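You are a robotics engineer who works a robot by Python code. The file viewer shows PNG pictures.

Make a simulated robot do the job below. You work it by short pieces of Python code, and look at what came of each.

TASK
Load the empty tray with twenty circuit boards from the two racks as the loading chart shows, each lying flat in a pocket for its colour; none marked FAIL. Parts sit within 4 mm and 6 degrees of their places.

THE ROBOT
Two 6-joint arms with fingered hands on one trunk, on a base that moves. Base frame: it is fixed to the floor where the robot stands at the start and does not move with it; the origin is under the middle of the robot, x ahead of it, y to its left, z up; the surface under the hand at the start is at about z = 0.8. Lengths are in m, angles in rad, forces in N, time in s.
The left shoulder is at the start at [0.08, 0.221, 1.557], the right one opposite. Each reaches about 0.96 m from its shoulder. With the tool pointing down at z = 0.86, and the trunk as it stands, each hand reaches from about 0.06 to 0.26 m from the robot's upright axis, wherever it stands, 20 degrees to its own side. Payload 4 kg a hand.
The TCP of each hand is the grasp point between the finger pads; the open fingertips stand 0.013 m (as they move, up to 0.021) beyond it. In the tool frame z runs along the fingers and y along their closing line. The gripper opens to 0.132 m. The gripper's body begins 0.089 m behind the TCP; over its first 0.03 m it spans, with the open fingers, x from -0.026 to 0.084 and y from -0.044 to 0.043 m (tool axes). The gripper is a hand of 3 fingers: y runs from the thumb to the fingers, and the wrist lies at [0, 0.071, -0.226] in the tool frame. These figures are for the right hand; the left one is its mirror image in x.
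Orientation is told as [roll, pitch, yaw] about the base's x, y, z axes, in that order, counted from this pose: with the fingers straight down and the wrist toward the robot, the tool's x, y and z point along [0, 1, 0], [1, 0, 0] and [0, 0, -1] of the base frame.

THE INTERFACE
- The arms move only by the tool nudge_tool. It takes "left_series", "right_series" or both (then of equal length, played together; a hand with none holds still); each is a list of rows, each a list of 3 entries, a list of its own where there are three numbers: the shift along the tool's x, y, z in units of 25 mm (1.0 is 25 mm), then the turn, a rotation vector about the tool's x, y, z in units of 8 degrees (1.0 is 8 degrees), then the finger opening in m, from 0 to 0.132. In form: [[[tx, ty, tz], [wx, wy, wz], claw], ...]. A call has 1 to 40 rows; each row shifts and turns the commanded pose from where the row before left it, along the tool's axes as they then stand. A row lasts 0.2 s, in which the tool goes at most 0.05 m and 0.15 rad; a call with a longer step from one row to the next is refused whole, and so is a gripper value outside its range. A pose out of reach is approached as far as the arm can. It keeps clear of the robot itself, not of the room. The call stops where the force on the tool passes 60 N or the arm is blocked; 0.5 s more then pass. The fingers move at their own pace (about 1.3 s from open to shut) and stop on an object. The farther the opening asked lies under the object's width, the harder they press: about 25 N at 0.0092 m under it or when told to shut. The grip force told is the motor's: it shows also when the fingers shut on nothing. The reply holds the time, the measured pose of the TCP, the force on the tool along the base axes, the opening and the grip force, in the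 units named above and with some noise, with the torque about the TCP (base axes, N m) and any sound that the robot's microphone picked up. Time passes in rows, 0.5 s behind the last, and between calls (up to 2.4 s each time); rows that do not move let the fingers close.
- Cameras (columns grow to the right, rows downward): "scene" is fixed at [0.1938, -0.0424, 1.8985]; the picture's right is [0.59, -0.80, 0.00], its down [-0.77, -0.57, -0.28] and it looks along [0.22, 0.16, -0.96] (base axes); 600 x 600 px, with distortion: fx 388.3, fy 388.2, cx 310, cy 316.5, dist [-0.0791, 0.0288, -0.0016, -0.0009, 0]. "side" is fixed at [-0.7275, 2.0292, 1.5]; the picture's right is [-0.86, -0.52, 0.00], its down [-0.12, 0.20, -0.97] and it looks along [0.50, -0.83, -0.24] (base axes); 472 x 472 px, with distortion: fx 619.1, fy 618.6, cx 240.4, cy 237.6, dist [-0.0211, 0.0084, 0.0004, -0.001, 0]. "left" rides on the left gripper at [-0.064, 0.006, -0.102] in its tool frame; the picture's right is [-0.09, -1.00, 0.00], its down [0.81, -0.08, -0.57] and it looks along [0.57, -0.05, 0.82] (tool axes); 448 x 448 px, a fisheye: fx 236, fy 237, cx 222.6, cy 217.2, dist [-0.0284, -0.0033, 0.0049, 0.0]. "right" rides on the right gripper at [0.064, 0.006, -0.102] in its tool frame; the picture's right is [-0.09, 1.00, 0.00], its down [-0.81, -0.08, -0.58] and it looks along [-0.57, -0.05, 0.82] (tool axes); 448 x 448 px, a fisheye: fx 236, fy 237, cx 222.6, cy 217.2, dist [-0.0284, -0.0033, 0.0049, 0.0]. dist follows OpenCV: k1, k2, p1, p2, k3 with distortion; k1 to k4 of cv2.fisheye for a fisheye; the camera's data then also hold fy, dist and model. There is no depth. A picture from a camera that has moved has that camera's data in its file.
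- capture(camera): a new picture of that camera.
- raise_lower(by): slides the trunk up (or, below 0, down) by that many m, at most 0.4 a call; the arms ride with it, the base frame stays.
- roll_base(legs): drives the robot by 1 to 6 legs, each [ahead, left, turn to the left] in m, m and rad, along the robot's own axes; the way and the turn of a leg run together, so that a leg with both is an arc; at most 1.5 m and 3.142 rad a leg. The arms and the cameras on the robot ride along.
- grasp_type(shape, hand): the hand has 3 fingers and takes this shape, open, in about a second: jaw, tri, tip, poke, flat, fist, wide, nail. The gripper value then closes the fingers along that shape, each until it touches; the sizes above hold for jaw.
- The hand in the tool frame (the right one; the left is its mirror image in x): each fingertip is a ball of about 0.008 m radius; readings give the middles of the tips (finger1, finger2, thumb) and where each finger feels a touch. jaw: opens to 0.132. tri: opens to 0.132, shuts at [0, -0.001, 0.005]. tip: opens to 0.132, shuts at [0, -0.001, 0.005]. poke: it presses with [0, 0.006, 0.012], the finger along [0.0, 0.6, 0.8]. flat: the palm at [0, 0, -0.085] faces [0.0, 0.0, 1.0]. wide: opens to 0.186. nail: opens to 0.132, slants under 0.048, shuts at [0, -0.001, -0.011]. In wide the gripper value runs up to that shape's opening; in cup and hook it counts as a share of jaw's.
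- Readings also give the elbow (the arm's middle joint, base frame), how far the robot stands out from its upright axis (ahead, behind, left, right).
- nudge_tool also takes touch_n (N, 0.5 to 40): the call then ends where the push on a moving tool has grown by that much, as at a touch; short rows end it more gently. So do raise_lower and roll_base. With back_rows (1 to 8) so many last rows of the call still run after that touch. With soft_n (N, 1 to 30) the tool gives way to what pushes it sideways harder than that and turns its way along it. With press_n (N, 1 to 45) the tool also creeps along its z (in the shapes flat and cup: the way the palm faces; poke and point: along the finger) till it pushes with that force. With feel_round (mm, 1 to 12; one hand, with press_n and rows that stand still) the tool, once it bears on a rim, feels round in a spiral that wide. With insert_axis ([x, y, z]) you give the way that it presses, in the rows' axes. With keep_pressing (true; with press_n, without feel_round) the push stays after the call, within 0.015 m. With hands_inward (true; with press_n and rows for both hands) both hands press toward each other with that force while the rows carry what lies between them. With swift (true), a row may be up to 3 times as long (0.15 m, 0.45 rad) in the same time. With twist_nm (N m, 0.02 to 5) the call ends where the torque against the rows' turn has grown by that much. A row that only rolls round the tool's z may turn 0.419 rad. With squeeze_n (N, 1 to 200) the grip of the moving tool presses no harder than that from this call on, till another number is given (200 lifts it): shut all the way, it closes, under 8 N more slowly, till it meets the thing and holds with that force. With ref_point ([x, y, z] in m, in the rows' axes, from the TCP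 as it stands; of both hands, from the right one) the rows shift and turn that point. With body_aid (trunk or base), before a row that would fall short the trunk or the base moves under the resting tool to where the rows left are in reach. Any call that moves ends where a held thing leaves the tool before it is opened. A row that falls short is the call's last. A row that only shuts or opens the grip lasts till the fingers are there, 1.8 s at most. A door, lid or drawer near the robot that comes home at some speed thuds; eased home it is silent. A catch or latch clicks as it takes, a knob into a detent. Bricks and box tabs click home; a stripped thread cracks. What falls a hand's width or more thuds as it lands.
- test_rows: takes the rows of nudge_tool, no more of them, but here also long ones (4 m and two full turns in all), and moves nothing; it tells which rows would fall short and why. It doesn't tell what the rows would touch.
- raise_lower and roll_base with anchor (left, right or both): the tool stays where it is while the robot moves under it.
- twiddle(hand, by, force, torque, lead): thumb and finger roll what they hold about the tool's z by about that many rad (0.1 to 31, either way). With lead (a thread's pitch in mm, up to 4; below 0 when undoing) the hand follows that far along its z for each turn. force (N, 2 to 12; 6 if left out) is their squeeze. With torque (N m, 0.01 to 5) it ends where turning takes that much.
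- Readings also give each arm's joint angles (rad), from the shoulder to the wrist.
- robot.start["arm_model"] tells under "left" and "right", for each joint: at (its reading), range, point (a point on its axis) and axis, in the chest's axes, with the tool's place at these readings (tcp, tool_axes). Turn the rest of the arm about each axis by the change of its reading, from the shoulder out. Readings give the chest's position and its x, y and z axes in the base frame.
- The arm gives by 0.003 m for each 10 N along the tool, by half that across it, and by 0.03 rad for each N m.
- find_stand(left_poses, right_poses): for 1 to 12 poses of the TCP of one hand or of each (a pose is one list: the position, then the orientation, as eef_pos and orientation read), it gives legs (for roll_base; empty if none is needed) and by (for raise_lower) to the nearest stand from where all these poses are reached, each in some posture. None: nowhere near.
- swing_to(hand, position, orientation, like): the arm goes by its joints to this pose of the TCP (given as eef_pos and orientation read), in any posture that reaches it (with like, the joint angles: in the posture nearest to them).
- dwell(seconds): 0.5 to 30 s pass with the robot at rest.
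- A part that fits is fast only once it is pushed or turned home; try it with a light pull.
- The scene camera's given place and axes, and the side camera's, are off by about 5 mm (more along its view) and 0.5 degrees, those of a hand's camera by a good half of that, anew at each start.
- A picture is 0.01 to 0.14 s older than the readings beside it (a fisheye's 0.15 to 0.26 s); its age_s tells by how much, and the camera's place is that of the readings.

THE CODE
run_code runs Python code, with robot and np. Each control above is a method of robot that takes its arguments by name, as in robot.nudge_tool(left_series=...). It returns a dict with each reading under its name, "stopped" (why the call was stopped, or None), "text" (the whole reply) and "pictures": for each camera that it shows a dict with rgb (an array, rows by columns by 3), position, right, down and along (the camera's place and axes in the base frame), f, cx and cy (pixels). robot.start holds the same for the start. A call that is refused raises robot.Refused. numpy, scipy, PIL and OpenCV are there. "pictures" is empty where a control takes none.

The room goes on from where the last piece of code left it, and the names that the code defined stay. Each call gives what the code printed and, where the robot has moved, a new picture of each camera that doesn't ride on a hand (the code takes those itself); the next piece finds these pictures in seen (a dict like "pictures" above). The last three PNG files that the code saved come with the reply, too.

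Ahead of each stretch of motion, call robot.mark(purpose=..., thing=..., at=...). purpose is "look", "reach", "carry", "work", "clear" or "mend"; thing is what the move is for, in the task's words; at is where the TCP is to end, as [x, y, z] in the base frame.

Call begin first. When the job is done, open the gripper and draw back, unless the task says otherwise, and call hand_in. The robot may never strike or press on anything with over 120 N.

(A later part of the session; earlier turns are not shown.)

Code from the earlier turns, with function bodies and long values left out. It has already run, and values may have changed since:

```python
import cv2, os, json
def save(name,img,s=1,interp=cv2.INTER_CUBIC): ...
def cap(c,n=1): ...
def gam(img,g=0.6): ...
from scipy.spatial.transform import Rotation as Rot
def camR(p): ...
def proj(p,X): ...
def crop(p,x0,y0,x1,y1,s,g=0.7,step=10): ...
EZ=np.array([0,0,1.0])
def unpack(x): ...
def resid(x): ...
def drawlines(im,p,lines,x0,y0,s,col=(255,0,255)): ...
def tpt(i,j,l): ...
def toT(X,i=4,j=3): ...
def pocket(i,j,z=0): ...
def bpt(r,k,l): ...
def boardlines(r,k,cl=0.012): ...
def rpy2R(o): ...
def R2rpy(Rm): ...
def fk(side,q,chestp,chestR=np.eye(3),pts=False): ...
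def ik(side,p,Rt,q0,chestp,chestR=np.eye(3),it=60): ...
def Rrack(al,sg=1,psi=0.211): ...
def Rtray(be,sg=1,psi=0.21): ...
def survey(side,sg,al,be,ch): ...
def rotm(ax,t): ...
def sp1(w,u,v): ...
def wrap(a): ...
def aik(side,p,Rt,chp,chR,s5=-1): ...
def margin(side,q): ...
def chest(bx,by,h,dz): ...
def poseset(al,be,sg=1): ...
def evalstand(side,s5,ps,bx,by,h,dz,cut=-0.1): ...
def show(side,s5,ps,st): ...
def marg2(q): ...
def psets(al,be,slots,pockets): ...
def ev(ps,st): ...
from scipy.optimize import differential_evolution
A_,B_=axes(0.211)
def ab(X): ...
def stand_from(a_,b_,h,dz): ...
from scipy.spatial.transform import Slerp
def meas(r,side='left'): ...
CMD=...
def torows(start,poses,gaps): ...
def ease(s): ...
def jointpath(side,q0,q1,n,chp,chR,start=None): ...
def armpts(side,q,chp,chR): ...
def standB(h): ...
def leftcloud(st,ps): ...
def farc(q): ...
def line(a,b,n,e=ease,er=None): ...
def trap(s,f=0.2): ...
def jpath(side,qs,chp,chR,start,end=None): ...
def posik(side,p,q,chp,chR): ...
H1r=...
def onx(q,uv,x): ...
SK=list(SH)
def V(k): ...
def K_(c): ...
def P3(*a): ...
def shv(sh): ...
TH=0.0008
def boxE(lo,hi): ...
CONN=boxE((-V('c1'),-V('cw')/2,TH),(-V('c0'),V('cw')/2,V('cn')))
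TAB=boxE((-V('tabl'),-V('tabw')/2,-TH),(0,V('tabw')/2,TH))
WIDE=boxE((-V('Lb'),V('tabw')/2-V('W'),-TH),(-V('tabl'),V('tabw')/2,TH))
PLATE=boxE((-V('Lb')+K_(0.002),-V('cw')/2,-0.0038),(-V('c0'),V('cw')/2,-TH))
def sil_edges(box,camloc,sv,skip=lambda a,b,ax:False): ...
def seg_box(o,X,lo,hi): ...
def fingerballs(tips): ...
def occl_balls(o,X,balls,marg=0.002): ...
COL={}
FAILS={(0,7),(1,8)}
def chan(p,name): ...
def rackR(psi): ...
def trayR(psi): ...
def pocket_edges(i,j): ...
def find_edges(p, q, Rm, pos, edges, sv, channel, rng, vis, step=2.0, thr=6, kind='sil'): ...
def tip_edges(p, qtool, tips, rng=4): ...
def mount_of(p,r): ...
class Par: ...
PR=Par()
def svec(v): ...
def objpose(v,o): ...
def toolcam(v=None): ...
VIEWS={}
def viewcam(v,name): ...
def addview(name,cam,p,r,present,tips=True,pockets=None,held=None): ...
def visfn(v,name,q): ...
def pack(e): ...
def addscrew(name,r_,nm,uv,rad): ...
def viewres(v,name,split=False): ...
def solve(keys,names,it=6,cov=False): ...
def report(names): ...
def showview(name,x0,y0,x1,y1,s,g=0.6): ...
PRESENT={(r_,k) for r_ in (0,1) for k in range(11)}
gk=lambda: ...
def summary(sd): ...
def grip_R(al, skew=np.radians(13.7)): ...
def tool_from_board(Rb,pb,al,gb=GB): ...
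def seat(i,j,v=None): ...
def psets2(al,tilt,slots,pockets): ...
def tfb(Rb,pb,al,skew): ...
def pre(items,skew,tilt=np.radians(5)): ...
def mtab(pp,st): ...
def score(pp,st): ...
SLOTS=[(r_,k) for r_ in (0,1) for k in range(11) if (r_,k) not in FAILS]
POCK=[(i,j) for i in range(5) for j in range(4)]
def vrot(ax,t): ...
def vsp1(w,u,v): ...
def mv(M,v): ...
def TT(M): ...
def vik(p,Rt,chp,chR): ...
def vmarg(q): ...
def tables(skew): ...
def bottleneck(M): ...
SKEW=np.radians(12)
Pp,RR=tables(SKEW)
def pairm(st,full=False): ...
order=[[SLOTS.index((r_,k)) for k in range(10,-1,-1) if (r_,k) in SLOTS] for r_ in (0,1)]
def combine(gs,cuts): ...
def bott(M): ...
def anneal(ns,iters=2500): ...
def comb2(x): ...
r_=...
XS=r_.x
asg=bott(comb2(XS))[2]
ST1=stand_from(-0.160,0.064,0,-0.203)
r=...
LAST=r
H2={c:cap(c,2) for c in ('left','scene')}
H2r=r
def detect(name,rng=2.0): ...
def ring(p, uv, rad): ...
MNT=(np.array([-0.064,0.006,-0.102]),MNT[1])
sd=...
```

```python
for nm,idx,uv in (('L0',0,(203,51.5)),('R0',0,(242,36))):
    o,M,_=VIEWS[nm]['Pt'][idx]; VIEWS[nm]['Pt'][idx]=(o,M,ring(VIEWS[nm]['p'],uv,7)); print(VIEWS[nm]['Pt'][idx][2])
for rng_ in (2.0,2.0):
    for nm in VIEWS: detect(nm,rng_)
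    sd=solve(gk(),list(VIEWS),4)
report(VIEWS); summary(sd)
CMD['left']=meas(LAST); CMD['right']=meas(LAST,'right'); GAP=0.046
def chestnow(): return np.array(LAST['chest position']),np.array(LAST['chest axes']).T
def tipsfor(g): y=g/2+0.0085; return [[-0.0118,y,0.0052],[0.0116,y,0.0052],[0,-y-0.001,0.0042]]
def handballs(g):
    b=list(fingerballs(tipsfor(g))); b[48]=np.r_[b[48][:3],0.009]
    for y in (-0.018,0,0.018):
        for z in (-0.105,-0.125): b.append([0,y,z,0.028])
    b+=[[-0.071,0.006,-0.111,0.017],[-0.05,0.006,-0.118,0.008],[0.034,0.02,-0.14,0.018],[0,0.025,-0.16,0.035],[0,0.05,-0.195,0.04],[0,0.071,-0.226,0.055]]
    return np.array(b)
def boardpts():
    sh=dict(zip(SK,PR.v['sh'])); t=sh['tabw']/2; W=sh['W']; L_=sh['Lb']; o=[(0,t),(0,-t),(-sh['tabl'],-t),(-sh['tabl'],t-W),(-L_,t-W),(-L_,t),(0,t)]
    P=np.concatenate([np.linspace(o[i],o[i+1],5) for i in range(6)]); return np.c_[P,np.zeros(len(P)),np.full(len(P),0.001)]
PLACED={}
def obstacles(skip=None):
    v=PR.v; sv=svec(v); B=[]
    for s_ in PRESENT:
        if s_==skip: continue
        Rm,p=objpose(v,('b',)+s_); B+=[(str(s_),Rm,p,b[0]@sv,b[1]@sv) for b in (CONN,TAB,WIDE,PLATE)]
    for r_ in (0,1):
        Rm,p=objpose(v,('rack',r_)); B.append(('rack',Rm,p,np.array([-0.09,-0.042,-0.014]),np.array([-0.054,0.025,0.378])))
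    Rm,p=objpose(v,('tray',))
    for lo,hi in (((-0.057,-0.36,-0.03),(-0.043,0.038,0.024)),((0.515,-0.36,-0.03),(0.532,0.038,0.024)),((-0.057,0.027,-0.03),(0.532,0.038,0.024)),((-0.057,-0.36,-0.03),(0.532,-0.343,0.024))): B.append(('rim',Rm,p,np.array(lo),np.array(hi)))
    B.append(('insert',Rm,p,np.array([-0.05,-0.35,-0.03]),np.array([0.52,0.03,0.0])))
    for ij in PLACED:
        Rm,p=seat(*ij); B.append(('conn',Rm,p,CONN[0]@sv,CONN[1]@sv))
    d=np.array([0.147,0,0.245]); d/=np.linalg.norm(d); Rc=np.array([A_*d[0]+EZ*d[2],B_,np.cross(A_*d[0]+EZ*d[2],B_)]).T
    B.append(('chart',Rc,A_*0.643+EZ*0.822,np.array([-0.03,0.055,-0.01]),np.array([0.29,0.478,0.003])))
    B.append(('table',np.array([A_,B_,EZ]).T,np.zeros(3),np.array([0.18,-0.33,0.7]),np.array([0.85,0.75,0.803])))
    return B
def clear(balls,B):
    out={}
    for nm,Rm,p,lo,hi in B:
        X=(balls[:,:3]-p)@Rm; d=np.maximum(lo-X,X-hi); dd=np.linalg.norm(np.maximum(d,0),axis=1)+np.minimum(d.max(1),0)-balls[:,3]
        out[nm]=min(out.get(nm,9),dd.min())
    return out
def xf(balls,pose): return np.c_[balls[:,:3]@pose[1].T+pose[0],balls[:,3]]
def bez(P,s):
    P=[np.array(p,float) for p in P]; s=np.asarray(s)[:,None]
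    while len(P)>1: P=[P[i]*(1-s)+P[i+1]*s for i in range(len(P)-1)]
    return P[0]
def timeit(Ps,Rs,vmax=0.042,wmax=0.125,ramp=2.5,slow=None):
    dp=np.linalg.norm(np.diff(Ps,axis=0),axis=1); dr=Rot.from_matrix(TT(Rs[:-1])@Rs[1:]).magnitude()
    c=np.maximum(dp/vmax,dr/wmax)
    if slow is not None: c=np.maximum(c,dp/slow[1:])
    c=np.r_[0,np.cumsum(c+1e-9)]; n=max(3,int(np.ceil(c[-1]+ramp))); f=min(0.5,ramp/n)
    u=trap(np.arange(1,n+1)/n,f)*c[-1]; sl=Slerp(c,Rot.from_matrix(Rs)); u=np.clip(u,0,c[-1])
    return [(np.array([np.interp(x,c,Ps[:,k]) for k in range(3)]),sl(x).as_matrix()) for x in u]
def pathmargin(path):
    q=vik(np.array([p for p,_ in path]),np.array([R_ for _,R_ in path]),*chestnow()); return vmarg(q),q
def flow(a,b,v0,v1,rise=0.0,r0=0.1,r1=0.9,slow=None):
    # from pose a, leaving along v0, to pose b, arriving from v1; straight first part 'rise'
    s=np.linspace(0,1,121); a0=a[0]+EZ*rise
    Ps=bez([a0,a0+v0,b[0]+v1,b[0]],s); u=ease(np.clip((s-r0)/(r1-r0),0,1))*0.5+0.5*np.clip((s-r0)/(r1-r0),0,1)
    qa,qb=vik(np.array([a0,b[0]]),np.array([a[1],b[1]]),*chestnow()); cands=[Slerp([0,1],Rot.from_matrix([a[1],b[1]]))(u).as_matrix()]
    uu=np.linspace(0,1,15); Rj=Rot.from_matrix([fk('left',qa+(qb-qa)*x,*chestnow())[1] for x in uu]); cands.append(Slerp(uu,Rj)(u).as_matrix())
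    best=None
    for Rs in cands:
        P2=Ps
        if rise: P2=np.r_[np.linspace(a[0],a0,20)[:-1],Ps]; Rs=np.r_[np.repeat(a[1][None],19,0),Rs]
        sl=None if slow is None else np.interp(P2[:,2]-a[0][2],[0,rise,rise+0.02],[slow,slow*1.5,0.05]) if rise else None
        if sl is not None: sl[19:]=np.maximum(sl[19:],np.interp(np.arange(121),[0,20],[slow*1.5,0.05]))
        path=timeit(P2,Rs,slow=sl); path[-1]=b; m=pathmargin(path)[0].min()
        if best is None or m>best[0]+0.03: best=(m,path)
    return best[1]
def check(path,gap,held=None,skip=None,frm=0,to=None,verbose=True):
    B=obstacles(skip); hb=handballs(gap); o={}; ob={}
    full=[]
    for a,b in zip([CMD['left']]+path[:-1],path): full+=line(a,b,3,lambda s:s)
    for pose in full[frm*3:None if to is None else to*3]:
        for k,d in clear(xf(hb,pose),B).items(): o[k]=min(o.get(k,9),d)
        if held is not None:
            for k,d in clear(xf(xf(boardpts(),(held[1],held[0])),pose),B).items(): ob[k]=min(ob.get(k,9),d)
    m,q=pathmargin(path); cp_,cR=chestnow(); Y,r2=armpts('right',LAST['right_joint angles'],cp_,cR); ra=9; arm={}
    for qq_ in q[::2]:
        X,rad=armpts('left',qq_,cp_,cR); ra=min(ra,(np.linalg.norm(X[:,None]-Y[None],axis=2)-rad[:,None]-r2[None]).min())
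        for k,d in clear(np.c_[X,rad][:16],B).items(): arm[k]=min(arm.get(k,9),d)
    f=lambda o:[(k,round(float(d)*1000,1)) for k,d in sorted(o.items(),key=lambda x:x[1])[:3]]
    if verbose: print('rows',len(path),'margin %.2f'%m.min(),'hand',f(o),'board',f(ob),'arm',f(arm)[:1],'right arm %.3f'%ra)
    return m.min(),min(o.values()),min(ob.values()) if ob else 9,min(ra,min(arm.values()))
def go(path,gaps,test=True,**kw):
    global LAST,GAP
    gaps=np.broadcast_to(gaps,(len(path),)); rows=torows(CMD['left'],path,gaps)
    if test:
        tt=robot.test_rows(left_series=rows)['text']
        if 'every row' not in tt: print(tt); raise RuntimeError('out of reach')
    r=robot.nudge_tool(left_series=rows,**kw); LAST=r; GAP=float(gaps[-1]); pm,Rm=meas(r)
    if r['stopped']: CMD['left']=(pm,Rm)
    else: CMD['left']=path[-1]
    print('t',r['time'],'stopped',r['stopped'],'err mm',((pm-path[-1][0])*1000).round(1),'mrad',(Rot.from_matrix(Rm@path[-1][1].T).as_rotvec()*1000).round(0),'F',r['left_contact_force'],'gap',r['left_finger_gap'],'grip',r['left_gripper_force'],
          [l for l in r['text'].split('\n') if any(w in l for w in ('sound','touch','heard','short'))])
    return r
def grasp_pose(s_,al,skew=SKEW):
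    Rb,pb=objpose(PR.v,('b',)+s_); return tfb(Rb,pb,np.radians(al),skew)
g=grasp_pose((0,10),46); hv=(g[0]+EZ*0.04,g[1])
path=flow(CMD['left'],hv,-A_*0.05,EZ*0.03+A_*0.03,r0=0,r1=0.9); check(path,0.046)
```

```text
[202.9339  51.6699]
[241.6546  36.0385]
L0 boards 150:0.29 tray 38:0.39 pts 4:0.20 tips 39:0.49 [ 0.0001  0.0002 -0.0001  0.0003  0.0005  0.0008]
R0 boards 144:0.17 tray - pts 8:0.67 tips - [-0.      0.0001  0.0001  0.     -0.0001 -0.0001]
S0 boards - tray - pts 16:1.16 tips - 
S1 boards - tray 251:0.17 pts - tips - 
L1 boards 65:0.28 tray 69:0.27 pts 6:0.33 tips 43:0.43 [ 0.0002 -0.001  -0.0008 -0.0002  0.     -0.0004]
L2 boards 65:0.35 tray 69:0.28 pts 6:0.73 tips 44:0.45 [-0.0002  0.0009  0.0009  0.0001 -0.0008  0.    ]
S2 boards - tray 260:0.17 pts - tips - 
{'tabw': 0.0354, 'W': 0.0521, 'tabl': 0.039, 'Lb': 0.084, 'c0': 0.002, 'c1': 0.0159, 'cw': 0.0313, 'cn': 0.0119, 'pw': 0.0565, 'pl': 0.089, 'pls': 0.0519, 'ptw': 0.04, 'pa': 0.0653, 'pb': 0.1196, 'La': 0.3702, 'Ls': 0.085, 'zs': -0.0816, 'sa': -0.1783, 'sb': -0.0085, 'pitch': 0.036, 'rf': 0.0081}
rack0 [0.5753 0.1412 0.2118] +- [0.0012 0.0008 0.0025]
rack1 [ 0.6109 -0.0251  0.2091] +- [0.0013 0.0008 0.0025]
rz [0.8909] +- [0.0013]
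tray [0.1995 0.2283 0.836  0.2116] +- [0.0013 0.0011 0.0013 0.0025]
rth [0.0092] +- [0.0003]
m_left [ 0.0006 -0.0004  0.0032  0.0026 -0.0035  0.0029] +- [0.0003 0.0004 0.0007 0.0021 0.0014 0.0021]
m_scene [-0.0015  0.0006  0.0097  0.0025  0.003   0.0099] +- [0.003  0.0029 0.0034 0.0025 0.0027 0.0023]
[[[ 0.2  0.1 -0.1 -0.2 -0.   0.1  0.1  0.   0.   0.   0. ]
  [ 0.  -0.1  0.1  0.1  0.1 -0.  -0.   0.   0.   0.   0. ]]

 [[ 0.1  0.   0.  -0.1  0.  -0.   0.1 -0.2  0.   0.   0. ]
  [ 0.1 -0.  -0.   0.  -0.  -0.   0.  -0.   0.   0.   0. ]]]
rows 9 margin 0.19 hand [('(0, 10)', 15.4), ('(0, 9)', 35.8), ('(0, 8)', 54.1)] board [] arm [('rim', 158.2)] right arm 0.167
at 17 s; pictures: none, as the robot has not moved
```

```python
GB=np.array([-0.009,0,0.0072]); g=grasp_pose((0,10),46); hv=(g[0]+EZ*0.04,g[1])
path=flow(CMD['left'],hv,-A_*0.05,EZ*0.03+A_*0.03,r0=0,r1=0.9)
robot.mark(purpose='reach',thing='nearest green circuit board of the left rack',at=g[0].tolist())
r=go(path,0.046)
def look(name,held=None,pockets=None,n=2):
    p=cap('left',n); addview(name,'left',p,LAST,PRESENT,held=held,pockets=pockets); PR.sg['v_'+name][:]=[0.0012]*3+[0.0015]*3; return p
p=look('L3'); print(mount_of(p,LAST)[0])
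for rng_ in (4,2): detect('L3',rng_); solve(['v_L3'],['L3'],4)
report(['L3'])
for nm in VIEWS: detect(nm,2.0)
sd=solve(gk(),list(VIEWS),4); report(VIEWS); summary(sd)
save('a.png',showview('L3',40,60,400,390,4,0.8))
```

```text
t 19.0 stopped None err mm [-2.  -1.3 -1.7] mrad [ 4. -4.  2.] F [-0.5, 0.3, 0.8] gap 0.0455 grip 0.1 []
[-0.0647  0.0045 -0.1011]
L3 boards 49:0.39 tray 131:0.31 pts - tips 37:0.70 [-0.0015 -0.0016 -0.0013  0.0002 -0.0004 -0.0009]
L0 boards 150:0.31 tray 38:0.39 pts 4:0.19 tips 39:0.65 [ 0.0001 -0.0001  0.0001  0.0001  0.0004  0.0008]
R0 boards 145:0.17 tray - pts 8:0.72 tips - [ 0.      0.0001  0.0001  0.0001 -0.0002 -0.    ]
S0 boards - tray - pts 16:1.21 tips - 
S1 boards - tray 251:0.19 pts - tips - 
L1 boards 65:0.27 tray 69:0.26 pts 6:0.36 tips 44:0.56 [ 0.0005 -0.0008 -0.0006 -0.0002 -0.     -0.0002]
L2 boards 65:0.36 tray 69:0.26 pts 6:0.71 tips 44:0.56 [ 0.0002  0.0011  0.001   0.0002 -0.0008  0.0002]
S2 boards - tray 260:0.17 pts - tips - 
L3 boards 49:0.39 tray 131:0.30 pts - tips 37:0.65 [-0.0008 -0.0009 -0.001  -0.      0.0001 -0.0003]
{'tabw': 0.0354, 'W': 0.0521, 'tabl': 0.039, 'Lb': 0.084, 'c0': 0.002, 'c1': 0.0158, 'cw': 0.0313, 'cn': 0.0119, 'pw': 0.0565, 'pl': 0.0892, 'pls': 0.0519, 'ptw': 0.0399, 'pa': 0.0654, 'pb': 0.1199, 'La': 0.3709, 'Ls': 0.0852, 'zs': -0.0817, 'sa': -0.1786, 'sb': -0.0086, 'pitch': 0.0361, 'rf': 0.0081}
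rack0 [0.5753 0.1412 0.2132] +- [0.0012 0.0007 0.0021]
rack1 [ 0.6112 -0.0254  0.2103] +- [0.0013 0.0008 0.0023]
rz [0.8904] +- [0.0011]
tray [0.1989 0.2281 0.8354 0.2125] +- [0.0009 0.0009 0.0011 0.0022]
rth [0.0094] +- [0.0003]
m_left [ 0.0004 -0.0005  0.003   0.0029 -0.0035  0.0036] +- [0.0003 0.0003 0.0007 0.0015 0.0013 0.0019]
m_scene [-0.0011  0.0009  0.0079  0.0026  0.0032  0.0109] +- [0.0029 0.0028 0.0028 0.0025 0.0026 0.0021]
[[[ 0.2  0.1 -0.1 -0.2  0.   0.1  0.1  0.  -0.   0.   0. ]
  [-0.  -0.1  0.1  0.1  0.1  0.1  0.1  0.  -0.  -0.  -0.2]]

 [[ 0.1  0.   0.  -0.1  0.  -0.   0.1 -0.2  0.  -0.   0. ]
  [ 0.1 -0.  -0.   0.   0.  -0.   0.   0.1  0.  -0.1 -0.1]]]
at 19 s; pictures: scene, side, a.png
```

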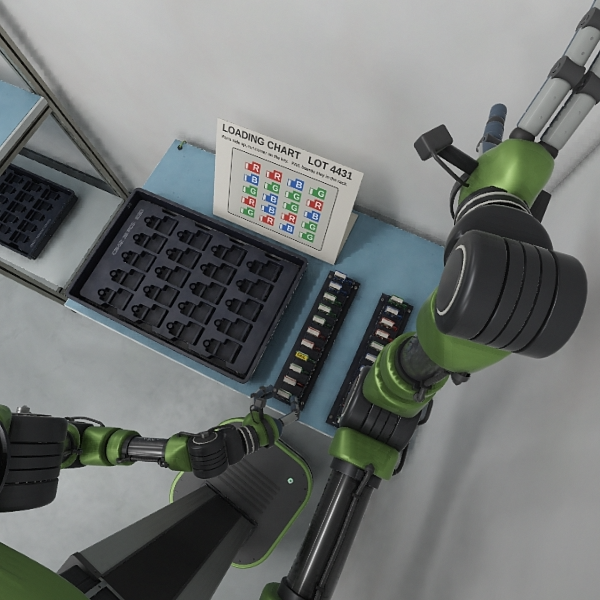

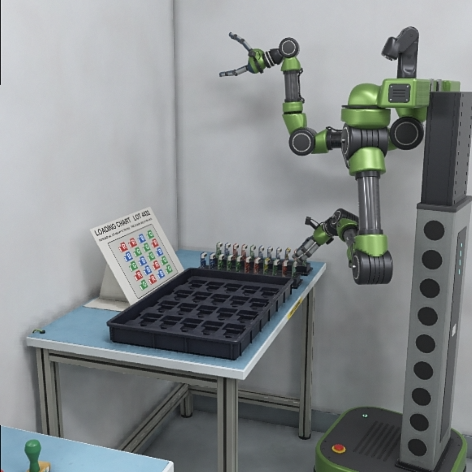

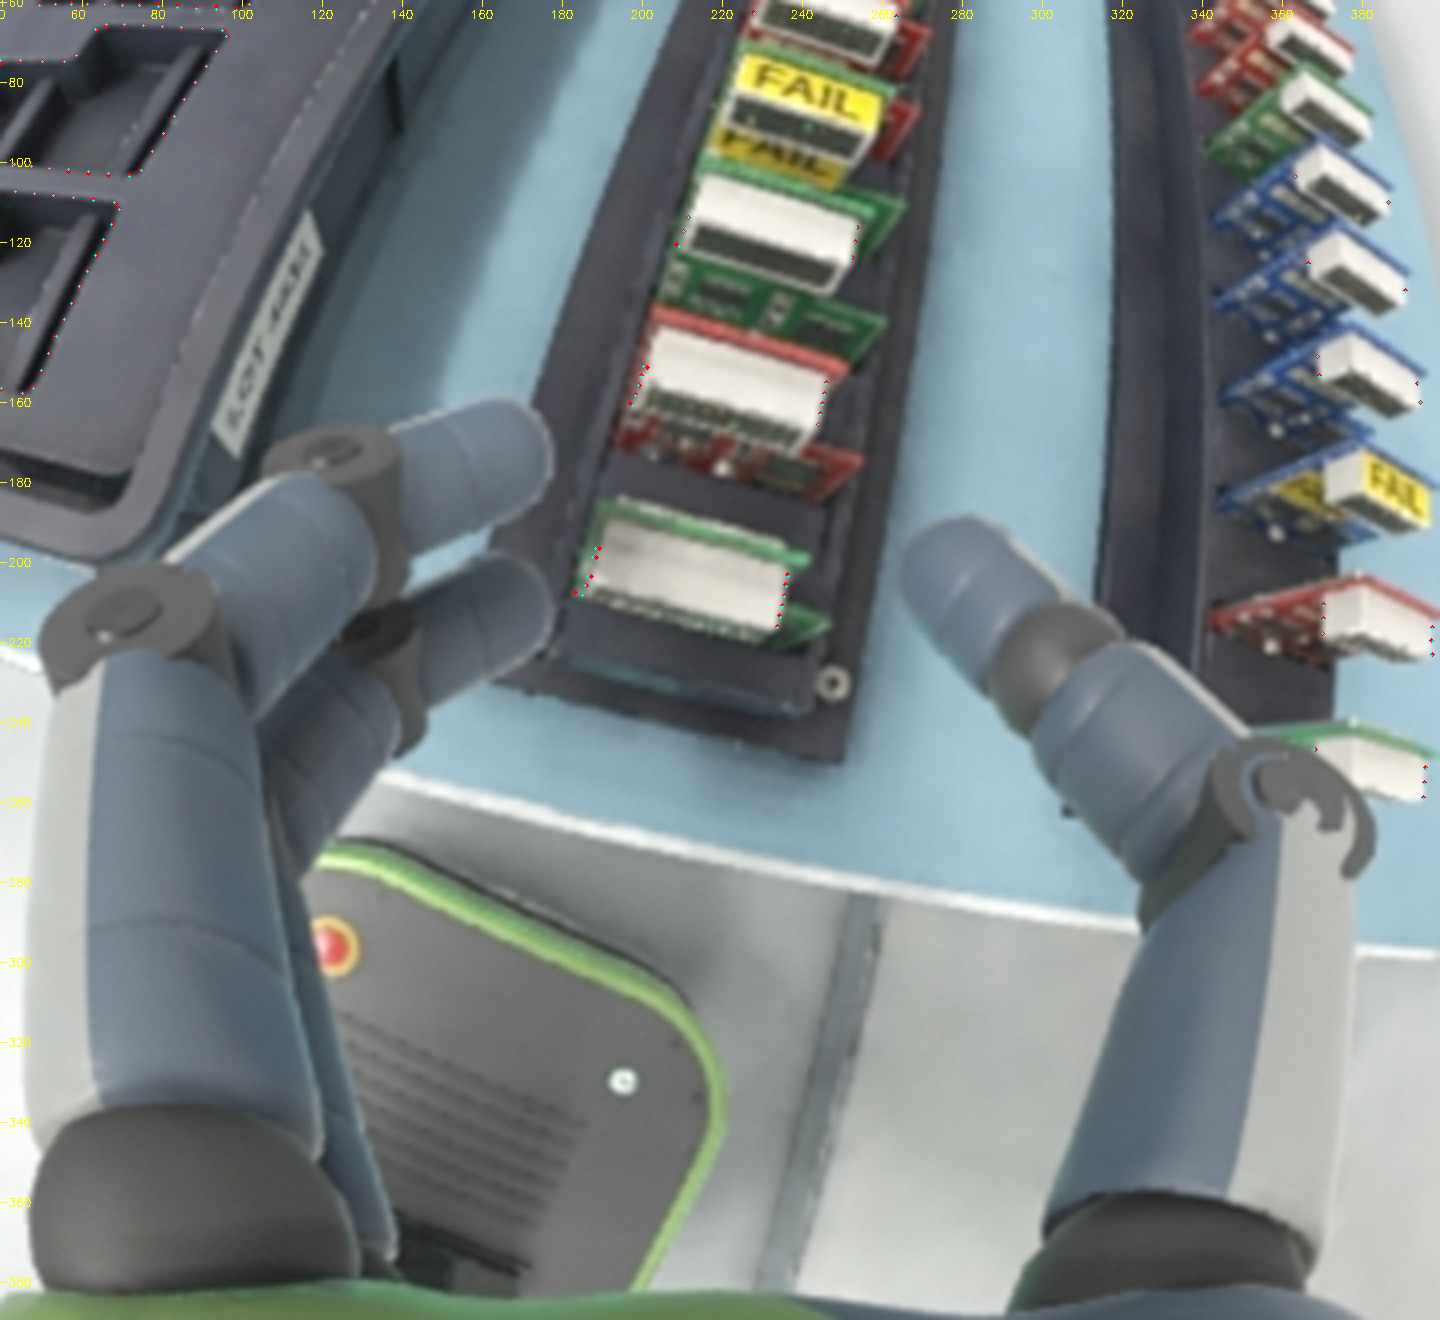

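```python
def conn_edges(cl,sv):
    frontvis=cl[2]>0.012+0.03*np.linalg.norm(cl)
    ed=sil_edges(CONN,cl,sv,skip=lambda a,b,ax:max(a[2],b[2])<0.002 or (frontvis and min(a[2],b[2])>0.01 and cl[2]<0.6*np.linalg.norm(cl) and ax==1))
    if cl[0]>0.02:
        l=-V('c0') if cl[2]>0 else K_(0)
        ed.append((P3(l,-V('cw')*0.46,TH),P3(l,V('cw')*0.46,TH),np.array([-0.002,0,0.006])))
    return ed
def detect(name,rng=2.0):
    v=PR.v; w=VIEWS[name]; q=viewcam(v,name); sv=svec(v); vis=visfn(v,name,q); w['E']={}
    for (r_,k) in w['present']:
        if (r_,k) in FAILS: continue
        Rm,p=objpose(v,('b',r_,k)); cl=Rm.T@(q['position']-p)
        if np.linalg.norm(cl)>0.33 or w['cam']=='scene': continue
        e=find_edges(w['p'],q,Rm,p,conn_edges(cl,sv),sv,'w',rng,vis,thr=12)
        if e: w['E'][('b',r_,k)]=pack(e)
    Rm,p=objpose(v,('tray',)); ed=[]
    for i,j in w['pockets']:
        if w['cam']!='scene' and np.linalg.norm(tpt(i,j,(0.03,0.04,0))-q['position'])>0.45: continue
        ed+=[(a,b,1) for a,b in pocket_edges(i,j)]
    e=find_edges(w['p'],q,Rm,p,ed,sv,'l',rng,vis,step=4,thr=5,kind='flat')
    if e: w['E'][('tray',)]=pack(e)
    if w['usetips']: w['T']=tip_edges(w['p'],toolcam(),w['r']['left_fingertips'],rng=3.5)
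addscrew('L3',0,'nr',(247.5,230),3); o,M,_=VIEWS['L3']['Pt'][-1]; VIEWS['L3']['Pt'][-1]=(o,M,ring(VIEWS['L3']['p'],(247.5,230),6))
for _ in range(2):
    for nm in VIEWS: detect(nm,2.0)
    sd=solve(gk(),list(VIEWS),4)
report(VIEWS); summary(sd)
def tool_est(name):
    q=viewcam(PR.v,name); t=toolcam(); Rt=camR(q).T@camR(t); return q['position']-Rt@t['position'],Rt
for nm in ('L0','L1','L2','L3'):
    pe,Re=tool_est(nm); pm,Rm=meas(VIEWS[nm]['r']); print(nm,((pe-pm)*1000).round(1),(Rot.from_matrix(Re@Rm.T).as_rotvec()*1000).round(1))
pe,Re=tool_est('L3'); print('vs cmd',((pe-CMD['left'][0])*1000).round(1),(Rot.from_matrix(Re@CMD['left'][1].T).as_rotvec()*1000).round(1))
save('a.png',showview('L3',160,100,290,240,8,0.8))
```

```text
L0 boards 223:0.53 tray 38:0.39 pts 4:0.35 tips 38:0.67 [ 0.0004 -0.0003  0.0002  0.0006  0.0003  0.0017]
R0 boards 251:0.25 tray - pts 8:0.71 tips - [ 0.      0.0001  0.0001 -0.     -0.0002  0.    ]
S0 boards - tray - pts 16:0.96 tips - 
S1 boards - tray 251:0.19 pts - tips - 
L1 boards 169:0.32 tray 68:0.26 pts 6:0.38 tips 40:0.57 [ 0.0006 -0.001  -0.0007 -0.0003  0.0002 -0.0006]
L2 boards 167:0.40 tray 68:0.29 pts 6:0.61 tips 39:0.58 [ 0.0003  0.0009  0.001   0.0001 -0.0006 -0.0002]
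S2 boards - tray 259:0.19 pts - tips - 
L3 boards 234:0.24 tray 131:0.30 pts 2:0.56 tips 35:0.59 [-0.0012 -0.0008 -0.0013 -0.0004 -0.0002 -0.0006]
{'tabw': 0.0354, 'W': 0.0521, 'tabl': 0.039, 'Lb': 0.084, 'c0': 0.0025, 'c1': 0.0163, 'cw': 0.0314, 'cn': 0.0118, 'pw': 0.0565, 'pl': 0.0893, 'pls': 0.0519, 'ptw': 0.0399, 'pa': 0.0654, 'pb': 0.1198, 'La': 0.3703, 'Ls': 0.0851, 'zs': -0.0818, 'sa': -0.178, 'sb': -0.0084, 'pitch': 0.036, 'rf': 0.0081}
rack0 [0.5751 0.1412 0.2123] +- [0.0008 0.0007 0.0019]
rack1 [ 0.611  -0.0253  0.2112] +- [0.0009 0.0007 0.0021]
rz [0.8902] +- [0.0009]
tray [0.1987 0.2286 0.8352 0.2118] +- [0.0009 0.0009 0.0011 0.0021]
rth [0.0092] +- [0.0003]
m_left [ 0.0003 -0.0006  0.0032  0.0037 -0.0029  0.0038] +- [0.0003 0.0003 0.0006 0.0013 0.0011 0.0017]
m_scene [-0.0008  0.0007  0.0085  0.0025  0.0037  0.0107] +- [0.0029 0.0028 0.0028 0.0025 0.0026 0.0019]
[[[ 0.1 -0.2 -0.4  0.  -0.1  0.  -0.   0.  -0.1 -0.   0.1]
  [ 0.2 -0.   0.1  0.1  0.  -0.1 -0.1  0.  -0.   0.  -0.2]]

 [[ 0.  -0.   0.1  0.2  0.2  0.1  0.1 -0.1  0.  -0.  -0. ]
  [ 0.1 -0.  -0.1  0.   0.   0.1  0.   0.   0.  -0.1 -0. ]]]
L0 [0.7 1.  0.4] [-1.2 -3.  -0.6]
L1 [-0.5  1.1 -0.9] [-2.5  1.1 -0.9]
L2 [-0.3 -1.  -0.5] [-0.  -0.4 -1. ]
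L3 [1.5 0.7 1.3] [ 0.5 -0.6 -0.4]
vs cmd [-0.5 -0.7 -0.4] [ 4.3 -4.6  1.2]
at 19 s; pictures: a.png
```

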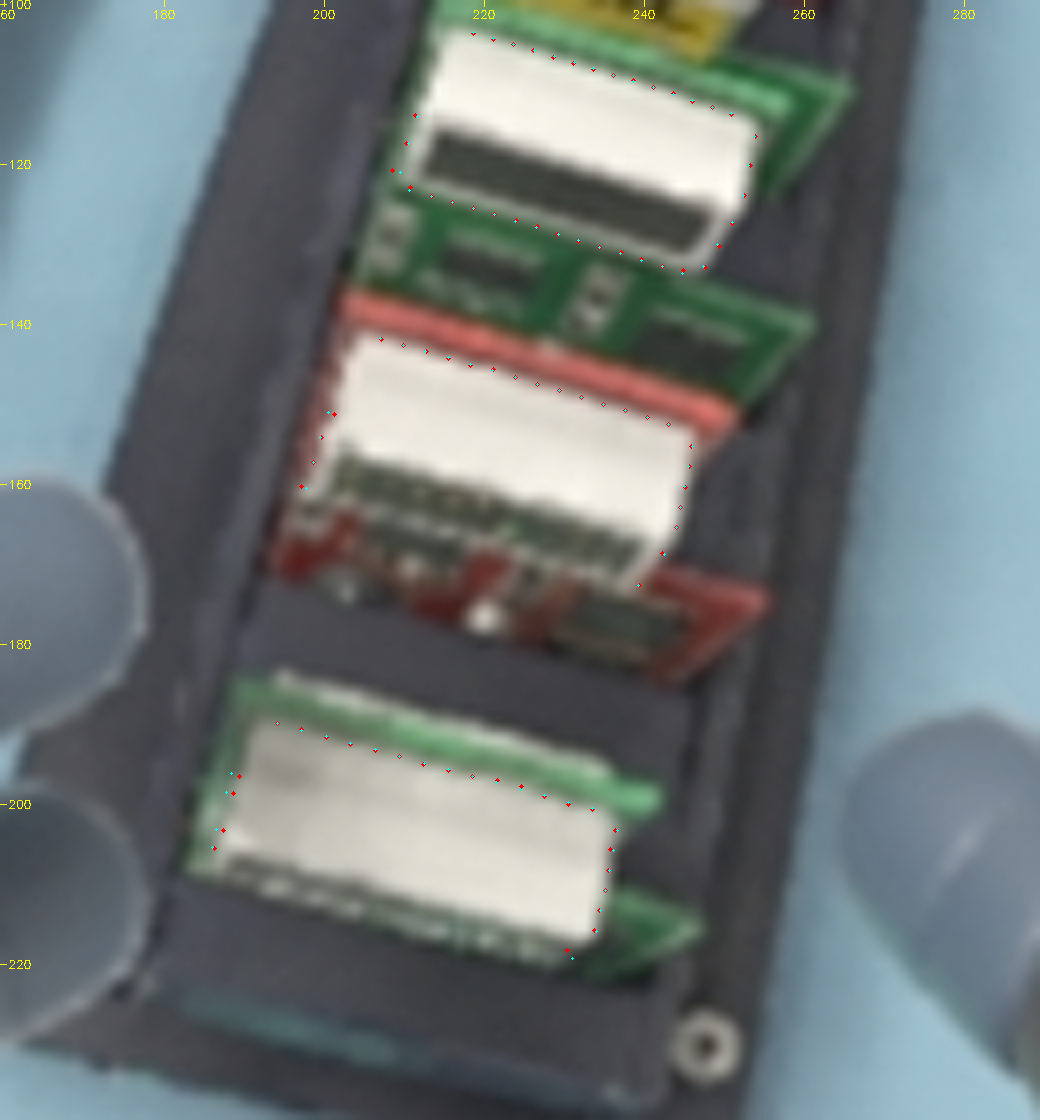

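```python
GB=np.array([-0.0094,0,0.0072])
def biased(pose,name):
    pe,Re=tool_est(name); pc,Rc=CMD['left']
    return pose[0]+(pc-pe),Rc@Re.T@pose[1]
g=biased(grasp_pose((0,10),46),'L3')
path=line(CMD['left'],g,5,lambda s:trap(s,0.35)); check(path,0.046)
r=go(path,0.046)
p=look('L4')
for rng_ in (4,2): detect('L4',rng_); solve(['v_L4'],['L4'],4)
report(['L4'])
def inboard(name,s_,r=None):
    pe,Re=tool_est(name); Rb,pb=objpose(PR.v,('b',)+s_); return ((np.array((r or LAST)['left_fingertips'])@Re.T+pe-pb)@Rb*1000).round(1)
print(inboard('L4',(0,10)))
save('a.png',showview('L4',100,100,340,280,6,0.8))
```

```text
rows 5 margin 0.21 hand [('(0, 10)', 6.3), ('rack', 20.3), ('(0, 9)', 25.9)] board [] arm [('(0, 10)', 169.4)] right arm 0.237
t 20.3 stopped None err mm [-1.1  1.4 -0.9] mrad [7. 2. 4.] F [-0.3, 0.6, -0.1] gap 0.0455 grip 0.1 []
L4 boards 222:0.41 tray 66:0.24 pts - tips 28:0.77 [ 0.0004  0.0006 -0.0017 -0.0001  0.0003 -0.0017]
[[-10.1  34.1   7.2]
 [-26.5  30.3  22.9]
 [ -8.3 -30.8   6.5]]
at 20 s; pictures: scene, side, a.png
```

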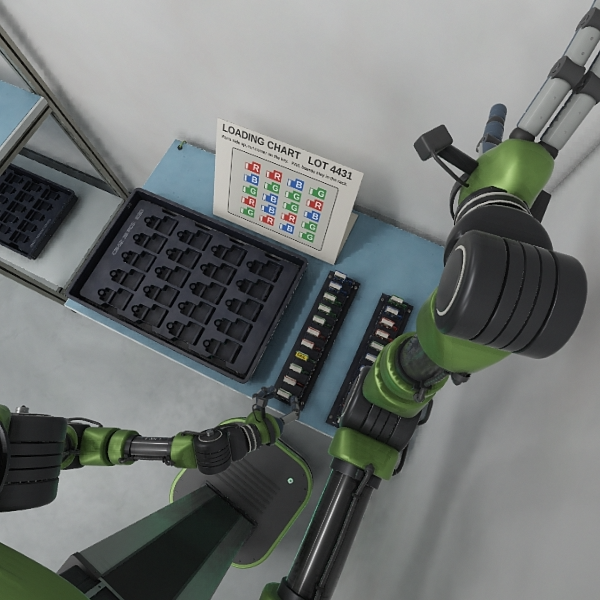

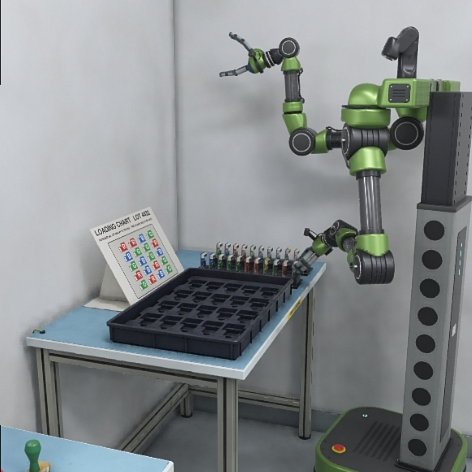

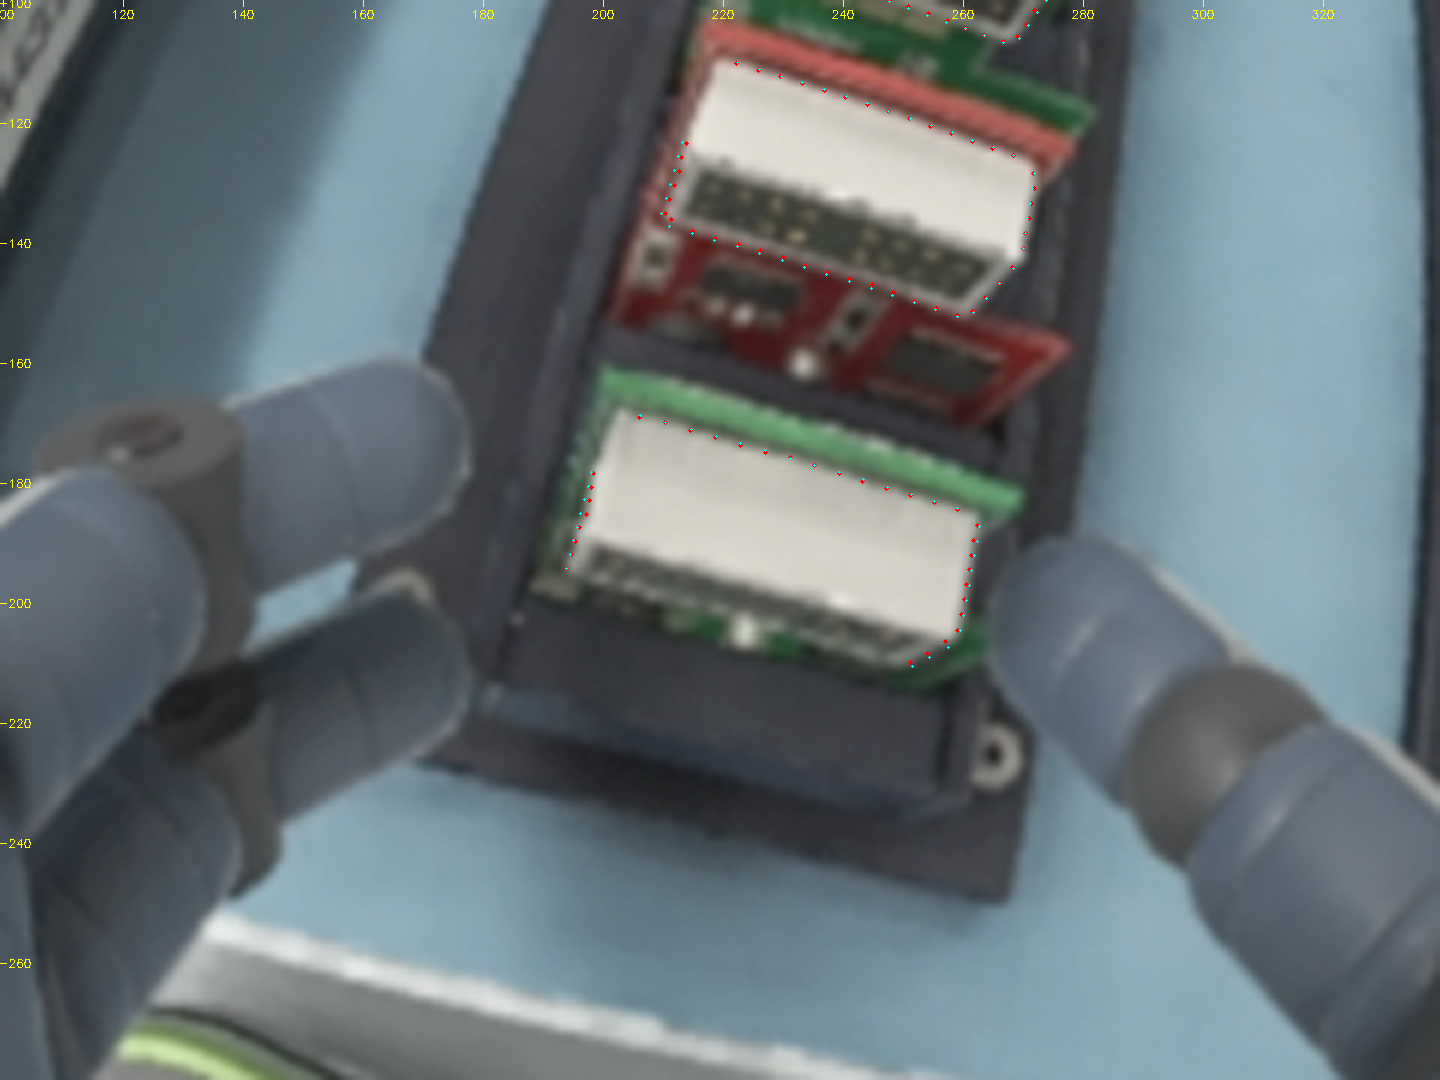

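```python
g=biased(grasp_pose((0,10),46),'L4'); print((g[0]-CMD['left'][0])*1000)
r=go([g,g,g,g],[0.042,0.036,0.023,0.023]); print(r['text'])
p=look('L5')
for rng_ in (3,2): detect('L5',rng_); solve(['v_L5','b0_10'],['L5'],4)
report(['L5']); print(inboard('L5',(0,10)),PR.v['b0_10'])
save('a.png',showview('L5',100,100,340,280,6,0.8))
```

```text
[ 0.0972 -1.959  -0.2165]
t 22.3 stopped None err mm [-1.5  0.3 -0.5] mrad [ 0. -2. -1.] F [0.8, -1.1, 1.1] gap 0.0246 grip 6.7 ['left_touch: [[-0.01, 0.0184, 0.0053], -, [-0.0006, -0.0119, 0.0029]]']
time: 22.3
left_eef_pos: [0.2077, 0.0603, 0.8796]
left_orientation: [-0.796, 0.156, 1.924]
left_contact_force: [0.8, -1.1, 1.1]
left_mean force: [0.45, -0.83, 0.32]
left_ft_torque: [0.0, 0.04, 0.02]
left_finger_gap: 0.0246
left_gripper_force: 6.7
left_shape: tip
left_fingertips: [[-0.0112, 0.023, 0.0058], [0.0125, 0.0122, 0.003], [0.0001, -0.019, 0.0028]]
left_touch: [[-0.01, 0.0184, 0.0053], -, [-0.0006, -0.0119, 0.0029]]
left_joint angles: [-0.946, -0.504, 0.0, 2.236, -0.541, -0.707, 2.84]
left_elbow: [-0.1791, 0.3702, 1.008]
right_eef_pos: [0.5661, -0.0274, 1.6264]
right_orientation: [2.309, -1.264, -2.069]
right_contact_force: [0.3, 0.4, -1.0]
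right_mean force: [0.03, -0.19, 0.1]
right_ft_torque: [-0.01, 0.0, 0.05]
right_finger_gap: 0.132
right_gripper_force: 0.0
right_shape: jaw
right_fingertips: [[0.0123, 0.0742, 0.0049], [-0.0115, 0.0736, 0.0053], [-0.0001, -0.075, 0.0041]]
right_joint angles: [-0.222, 1.356, 0.0, 1.709, 0.154, -1.969, 0.241]
right_elbow: [0.2734, -0.1072, 1.311]
left joints allow a turn about the tool's z of: [1.92, 0.0]
trunk travel left (down, up): [-0.606, 0.234]
robot x, y, heading: [-0.1713, 0.0272, -0.001]
stands out: [0.764, 0.29, 0.419, 0.306]
chest position: [-0.1698, 0.0295, 1.354]
chest axes: [[1.0, 0.0007, -0.0022], [-0.0007, 1.0, -0.0004], [0.0022, 0.0004, 1.0]]
L5 boards 202:0.42 tray 57:0.22 pts - tips 26:1.10 [-0.0003  0.0002  0.0003 -0.     -0.0001  0.0011]
[[-11.1  22.6   6.1]
 [-24.2   7.1  22.7]
 [-10.5 -20.8  10.1]] [0.0001 0.    ]
at 22 s; pictures: scene, side, a.png
```

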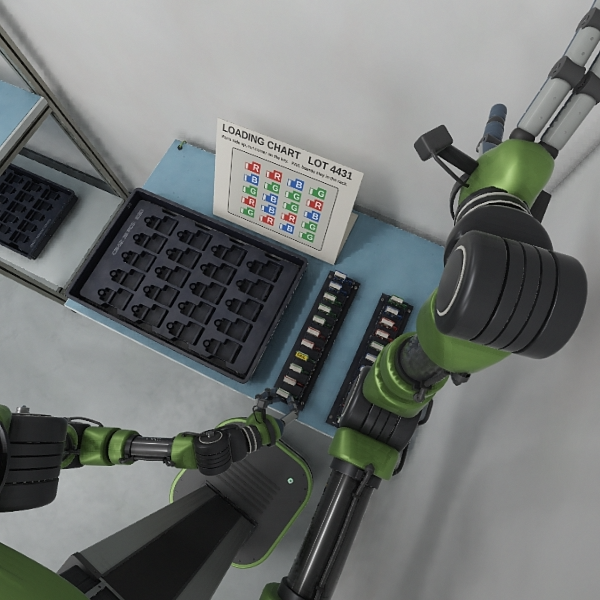

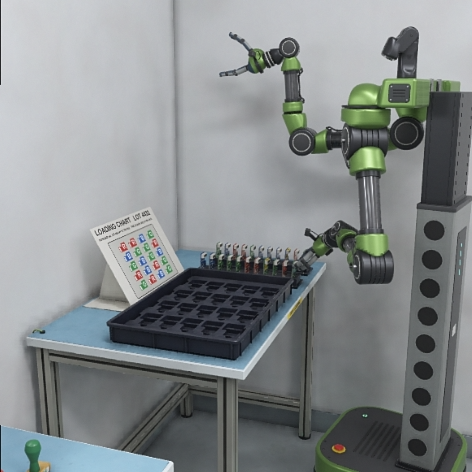

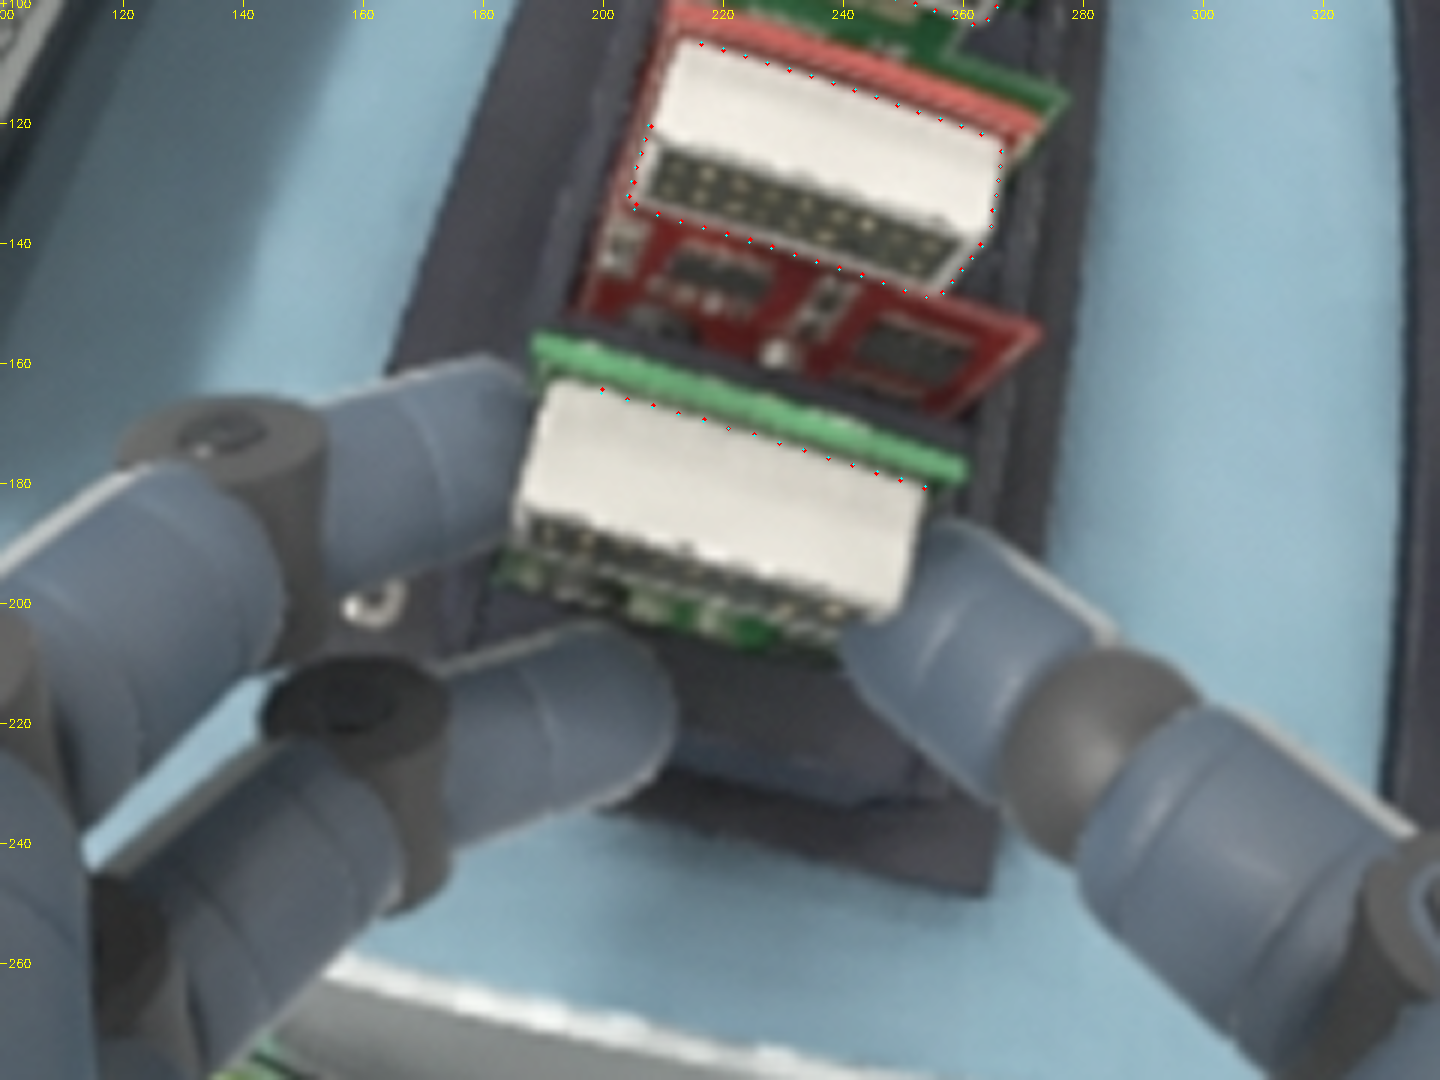

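```python
def held_from(name,s_):
    pe,Re=tool_est(name); Rb,pb=objpose(PR.v,('b',)+s_); return Re.T@Rb,Re.T@(pb-pe)
HELD=held_from('L5',(0,10)); HELD0=HELD; PRESENT.discard((0,10))
def place_pose(ij,held,h,tilt,dl=0.0,roll=0.0):
    Rs,ps=seat(*ij); Rb=Rs@rotm([0,1,0],-tilt)@rotm([1,0,0],roll); piv=np.array([-0.0094,0,0]); pb=ps+Rs@(piv+[dl,0,h])-Rb@piv
    Rt=Rb@held[0].T; return pb-Rt@held[1],Rt
hv=place_pose((2,0),HELD,0.09,np.radians(5))
path=flow(CMD['left'],hv,EZ*0.07,EZ*0.01-B_*0.1,rise=0.036,r0=0.03,r1=0.95,slow=0.012); c=check(path,0.028,HELD,frm=5); print(c)
print(np.array([ab(p) for p,_ in path]))
```

```text
rows 24 margin 0.05 hand [('(0, 9)', 44.9), ('(0, 8)', 64.2), ('rim', 72.6)] board [('(0, 9)', 9.8), ('rim', 18.5), ('rack', 26.1)] arm [('rim', 124.5)] right arm 0.198
(np.float64(0.052350854586286744), np.float64(0.044859698474677835), np.float64(0.009759660146923532), np.float64(0.12454366003384529))
[[0.2171 0.0149 0.8826]
 [0.2171 0.0149 0.8904]
 [0.2171 0.0149 0.9046]
 [0.2178 0.0169 0.9233]
 [0.2227 0.0308 0.9348]
 [0.2296 0.0504 0.942 ]
 [0.2374 0.0729 0.9469]
 [0.2459 0.0977 0.9504]
 [0.255  0.1242 0.9529]
 [0.2645 0.1521 0.9546]
 [0.2743 0.1813 0.9556]
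 [0.2845 0.212  0.9561]
 [0.295  0.2438 0.9561]
 [0.3058 0.2769 0.9557]
 [0.3168 0.3112 0.9548]
 [0.3281 0.3472 0.9536]
 [0.3396 0.3846 0.9519]
 [0.3513 0.4236 0.9498]
 [0.3627 0.4635 0.9474]
 [0.3736 0.5036 0.9446]
 [0.3835 0.5439 0.9415]
 [0.3914 0.5825 0.9383]
 [0.3946 0.6071 0.936 ]
 [0.3949 0.6154 0.9352]]
at 22 s; pictures: none, as the robot has not moved
```

```python
robot.mark(purpose='carry',thing='green circuit board to its pocket (row 3, column 1)',at=place_pose((2,0),HELD,0.007,np.radians(5))[0].tolist())
r=go(path,0.023); print(r['left_fingertips'],r.get('left_touch'))
p=look('L6',held=HELD)
def boardwire(Rm,pos):
    sh=dict(zip(SK,PR.v['sh'])); t=sh['tabw']/2; W=sh['W']; L_=sh['Lb']; c=sh['cw']/2; n=sh['cn']; a,b=-sh['c0'],-sh['c1']
    ls=[[(0,t,TH),(0,-t,TH),(-sh['tabl'],-t,TH),(-sh['tabl'],t-W,TH),(-L_,t-W,TH),(-L_,t,TH),(0,t,TH)],[(a,c,TH),(a,c,n),(a,-c,n),(a,-c,TH),(a,c,TH)],[(a,c,n),(b,c,n),(b,-c,n),(a,-c,n)]]
    return [np.array(l)@Rm.T+pos for l in ls]
im=crop(p,100,100,340,280,6,0.8); drawlines(im,toolcam(),boardwire(*HELD),100,100,6); save('a.png',im); save('b.png',gam(p['rgb'],0.7),2)
```

```text
t 28.2 stopped None err mm [-2.   3.1  1.9] mrad [-3. -2. -1.] F [-0.9, 0.9, -0.8] gap 0.0237 grip 2.5 ['left_touch: [[-0.0099, 0.0165, 0.0054], -, [-0.0018, -0.0139, 0.0037]]']
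[[-0.0116, 0.0223, 0.005], [0.0116, 0.0188, 0.0058], [0.0002, -0.0192, 0.0043]] [[-0.0099, 0.0165, 0.0054], None, [-0.0018, -0.0139, 0.0037]]
at 28 s; pictures: scene, side, a.png, b.png
```

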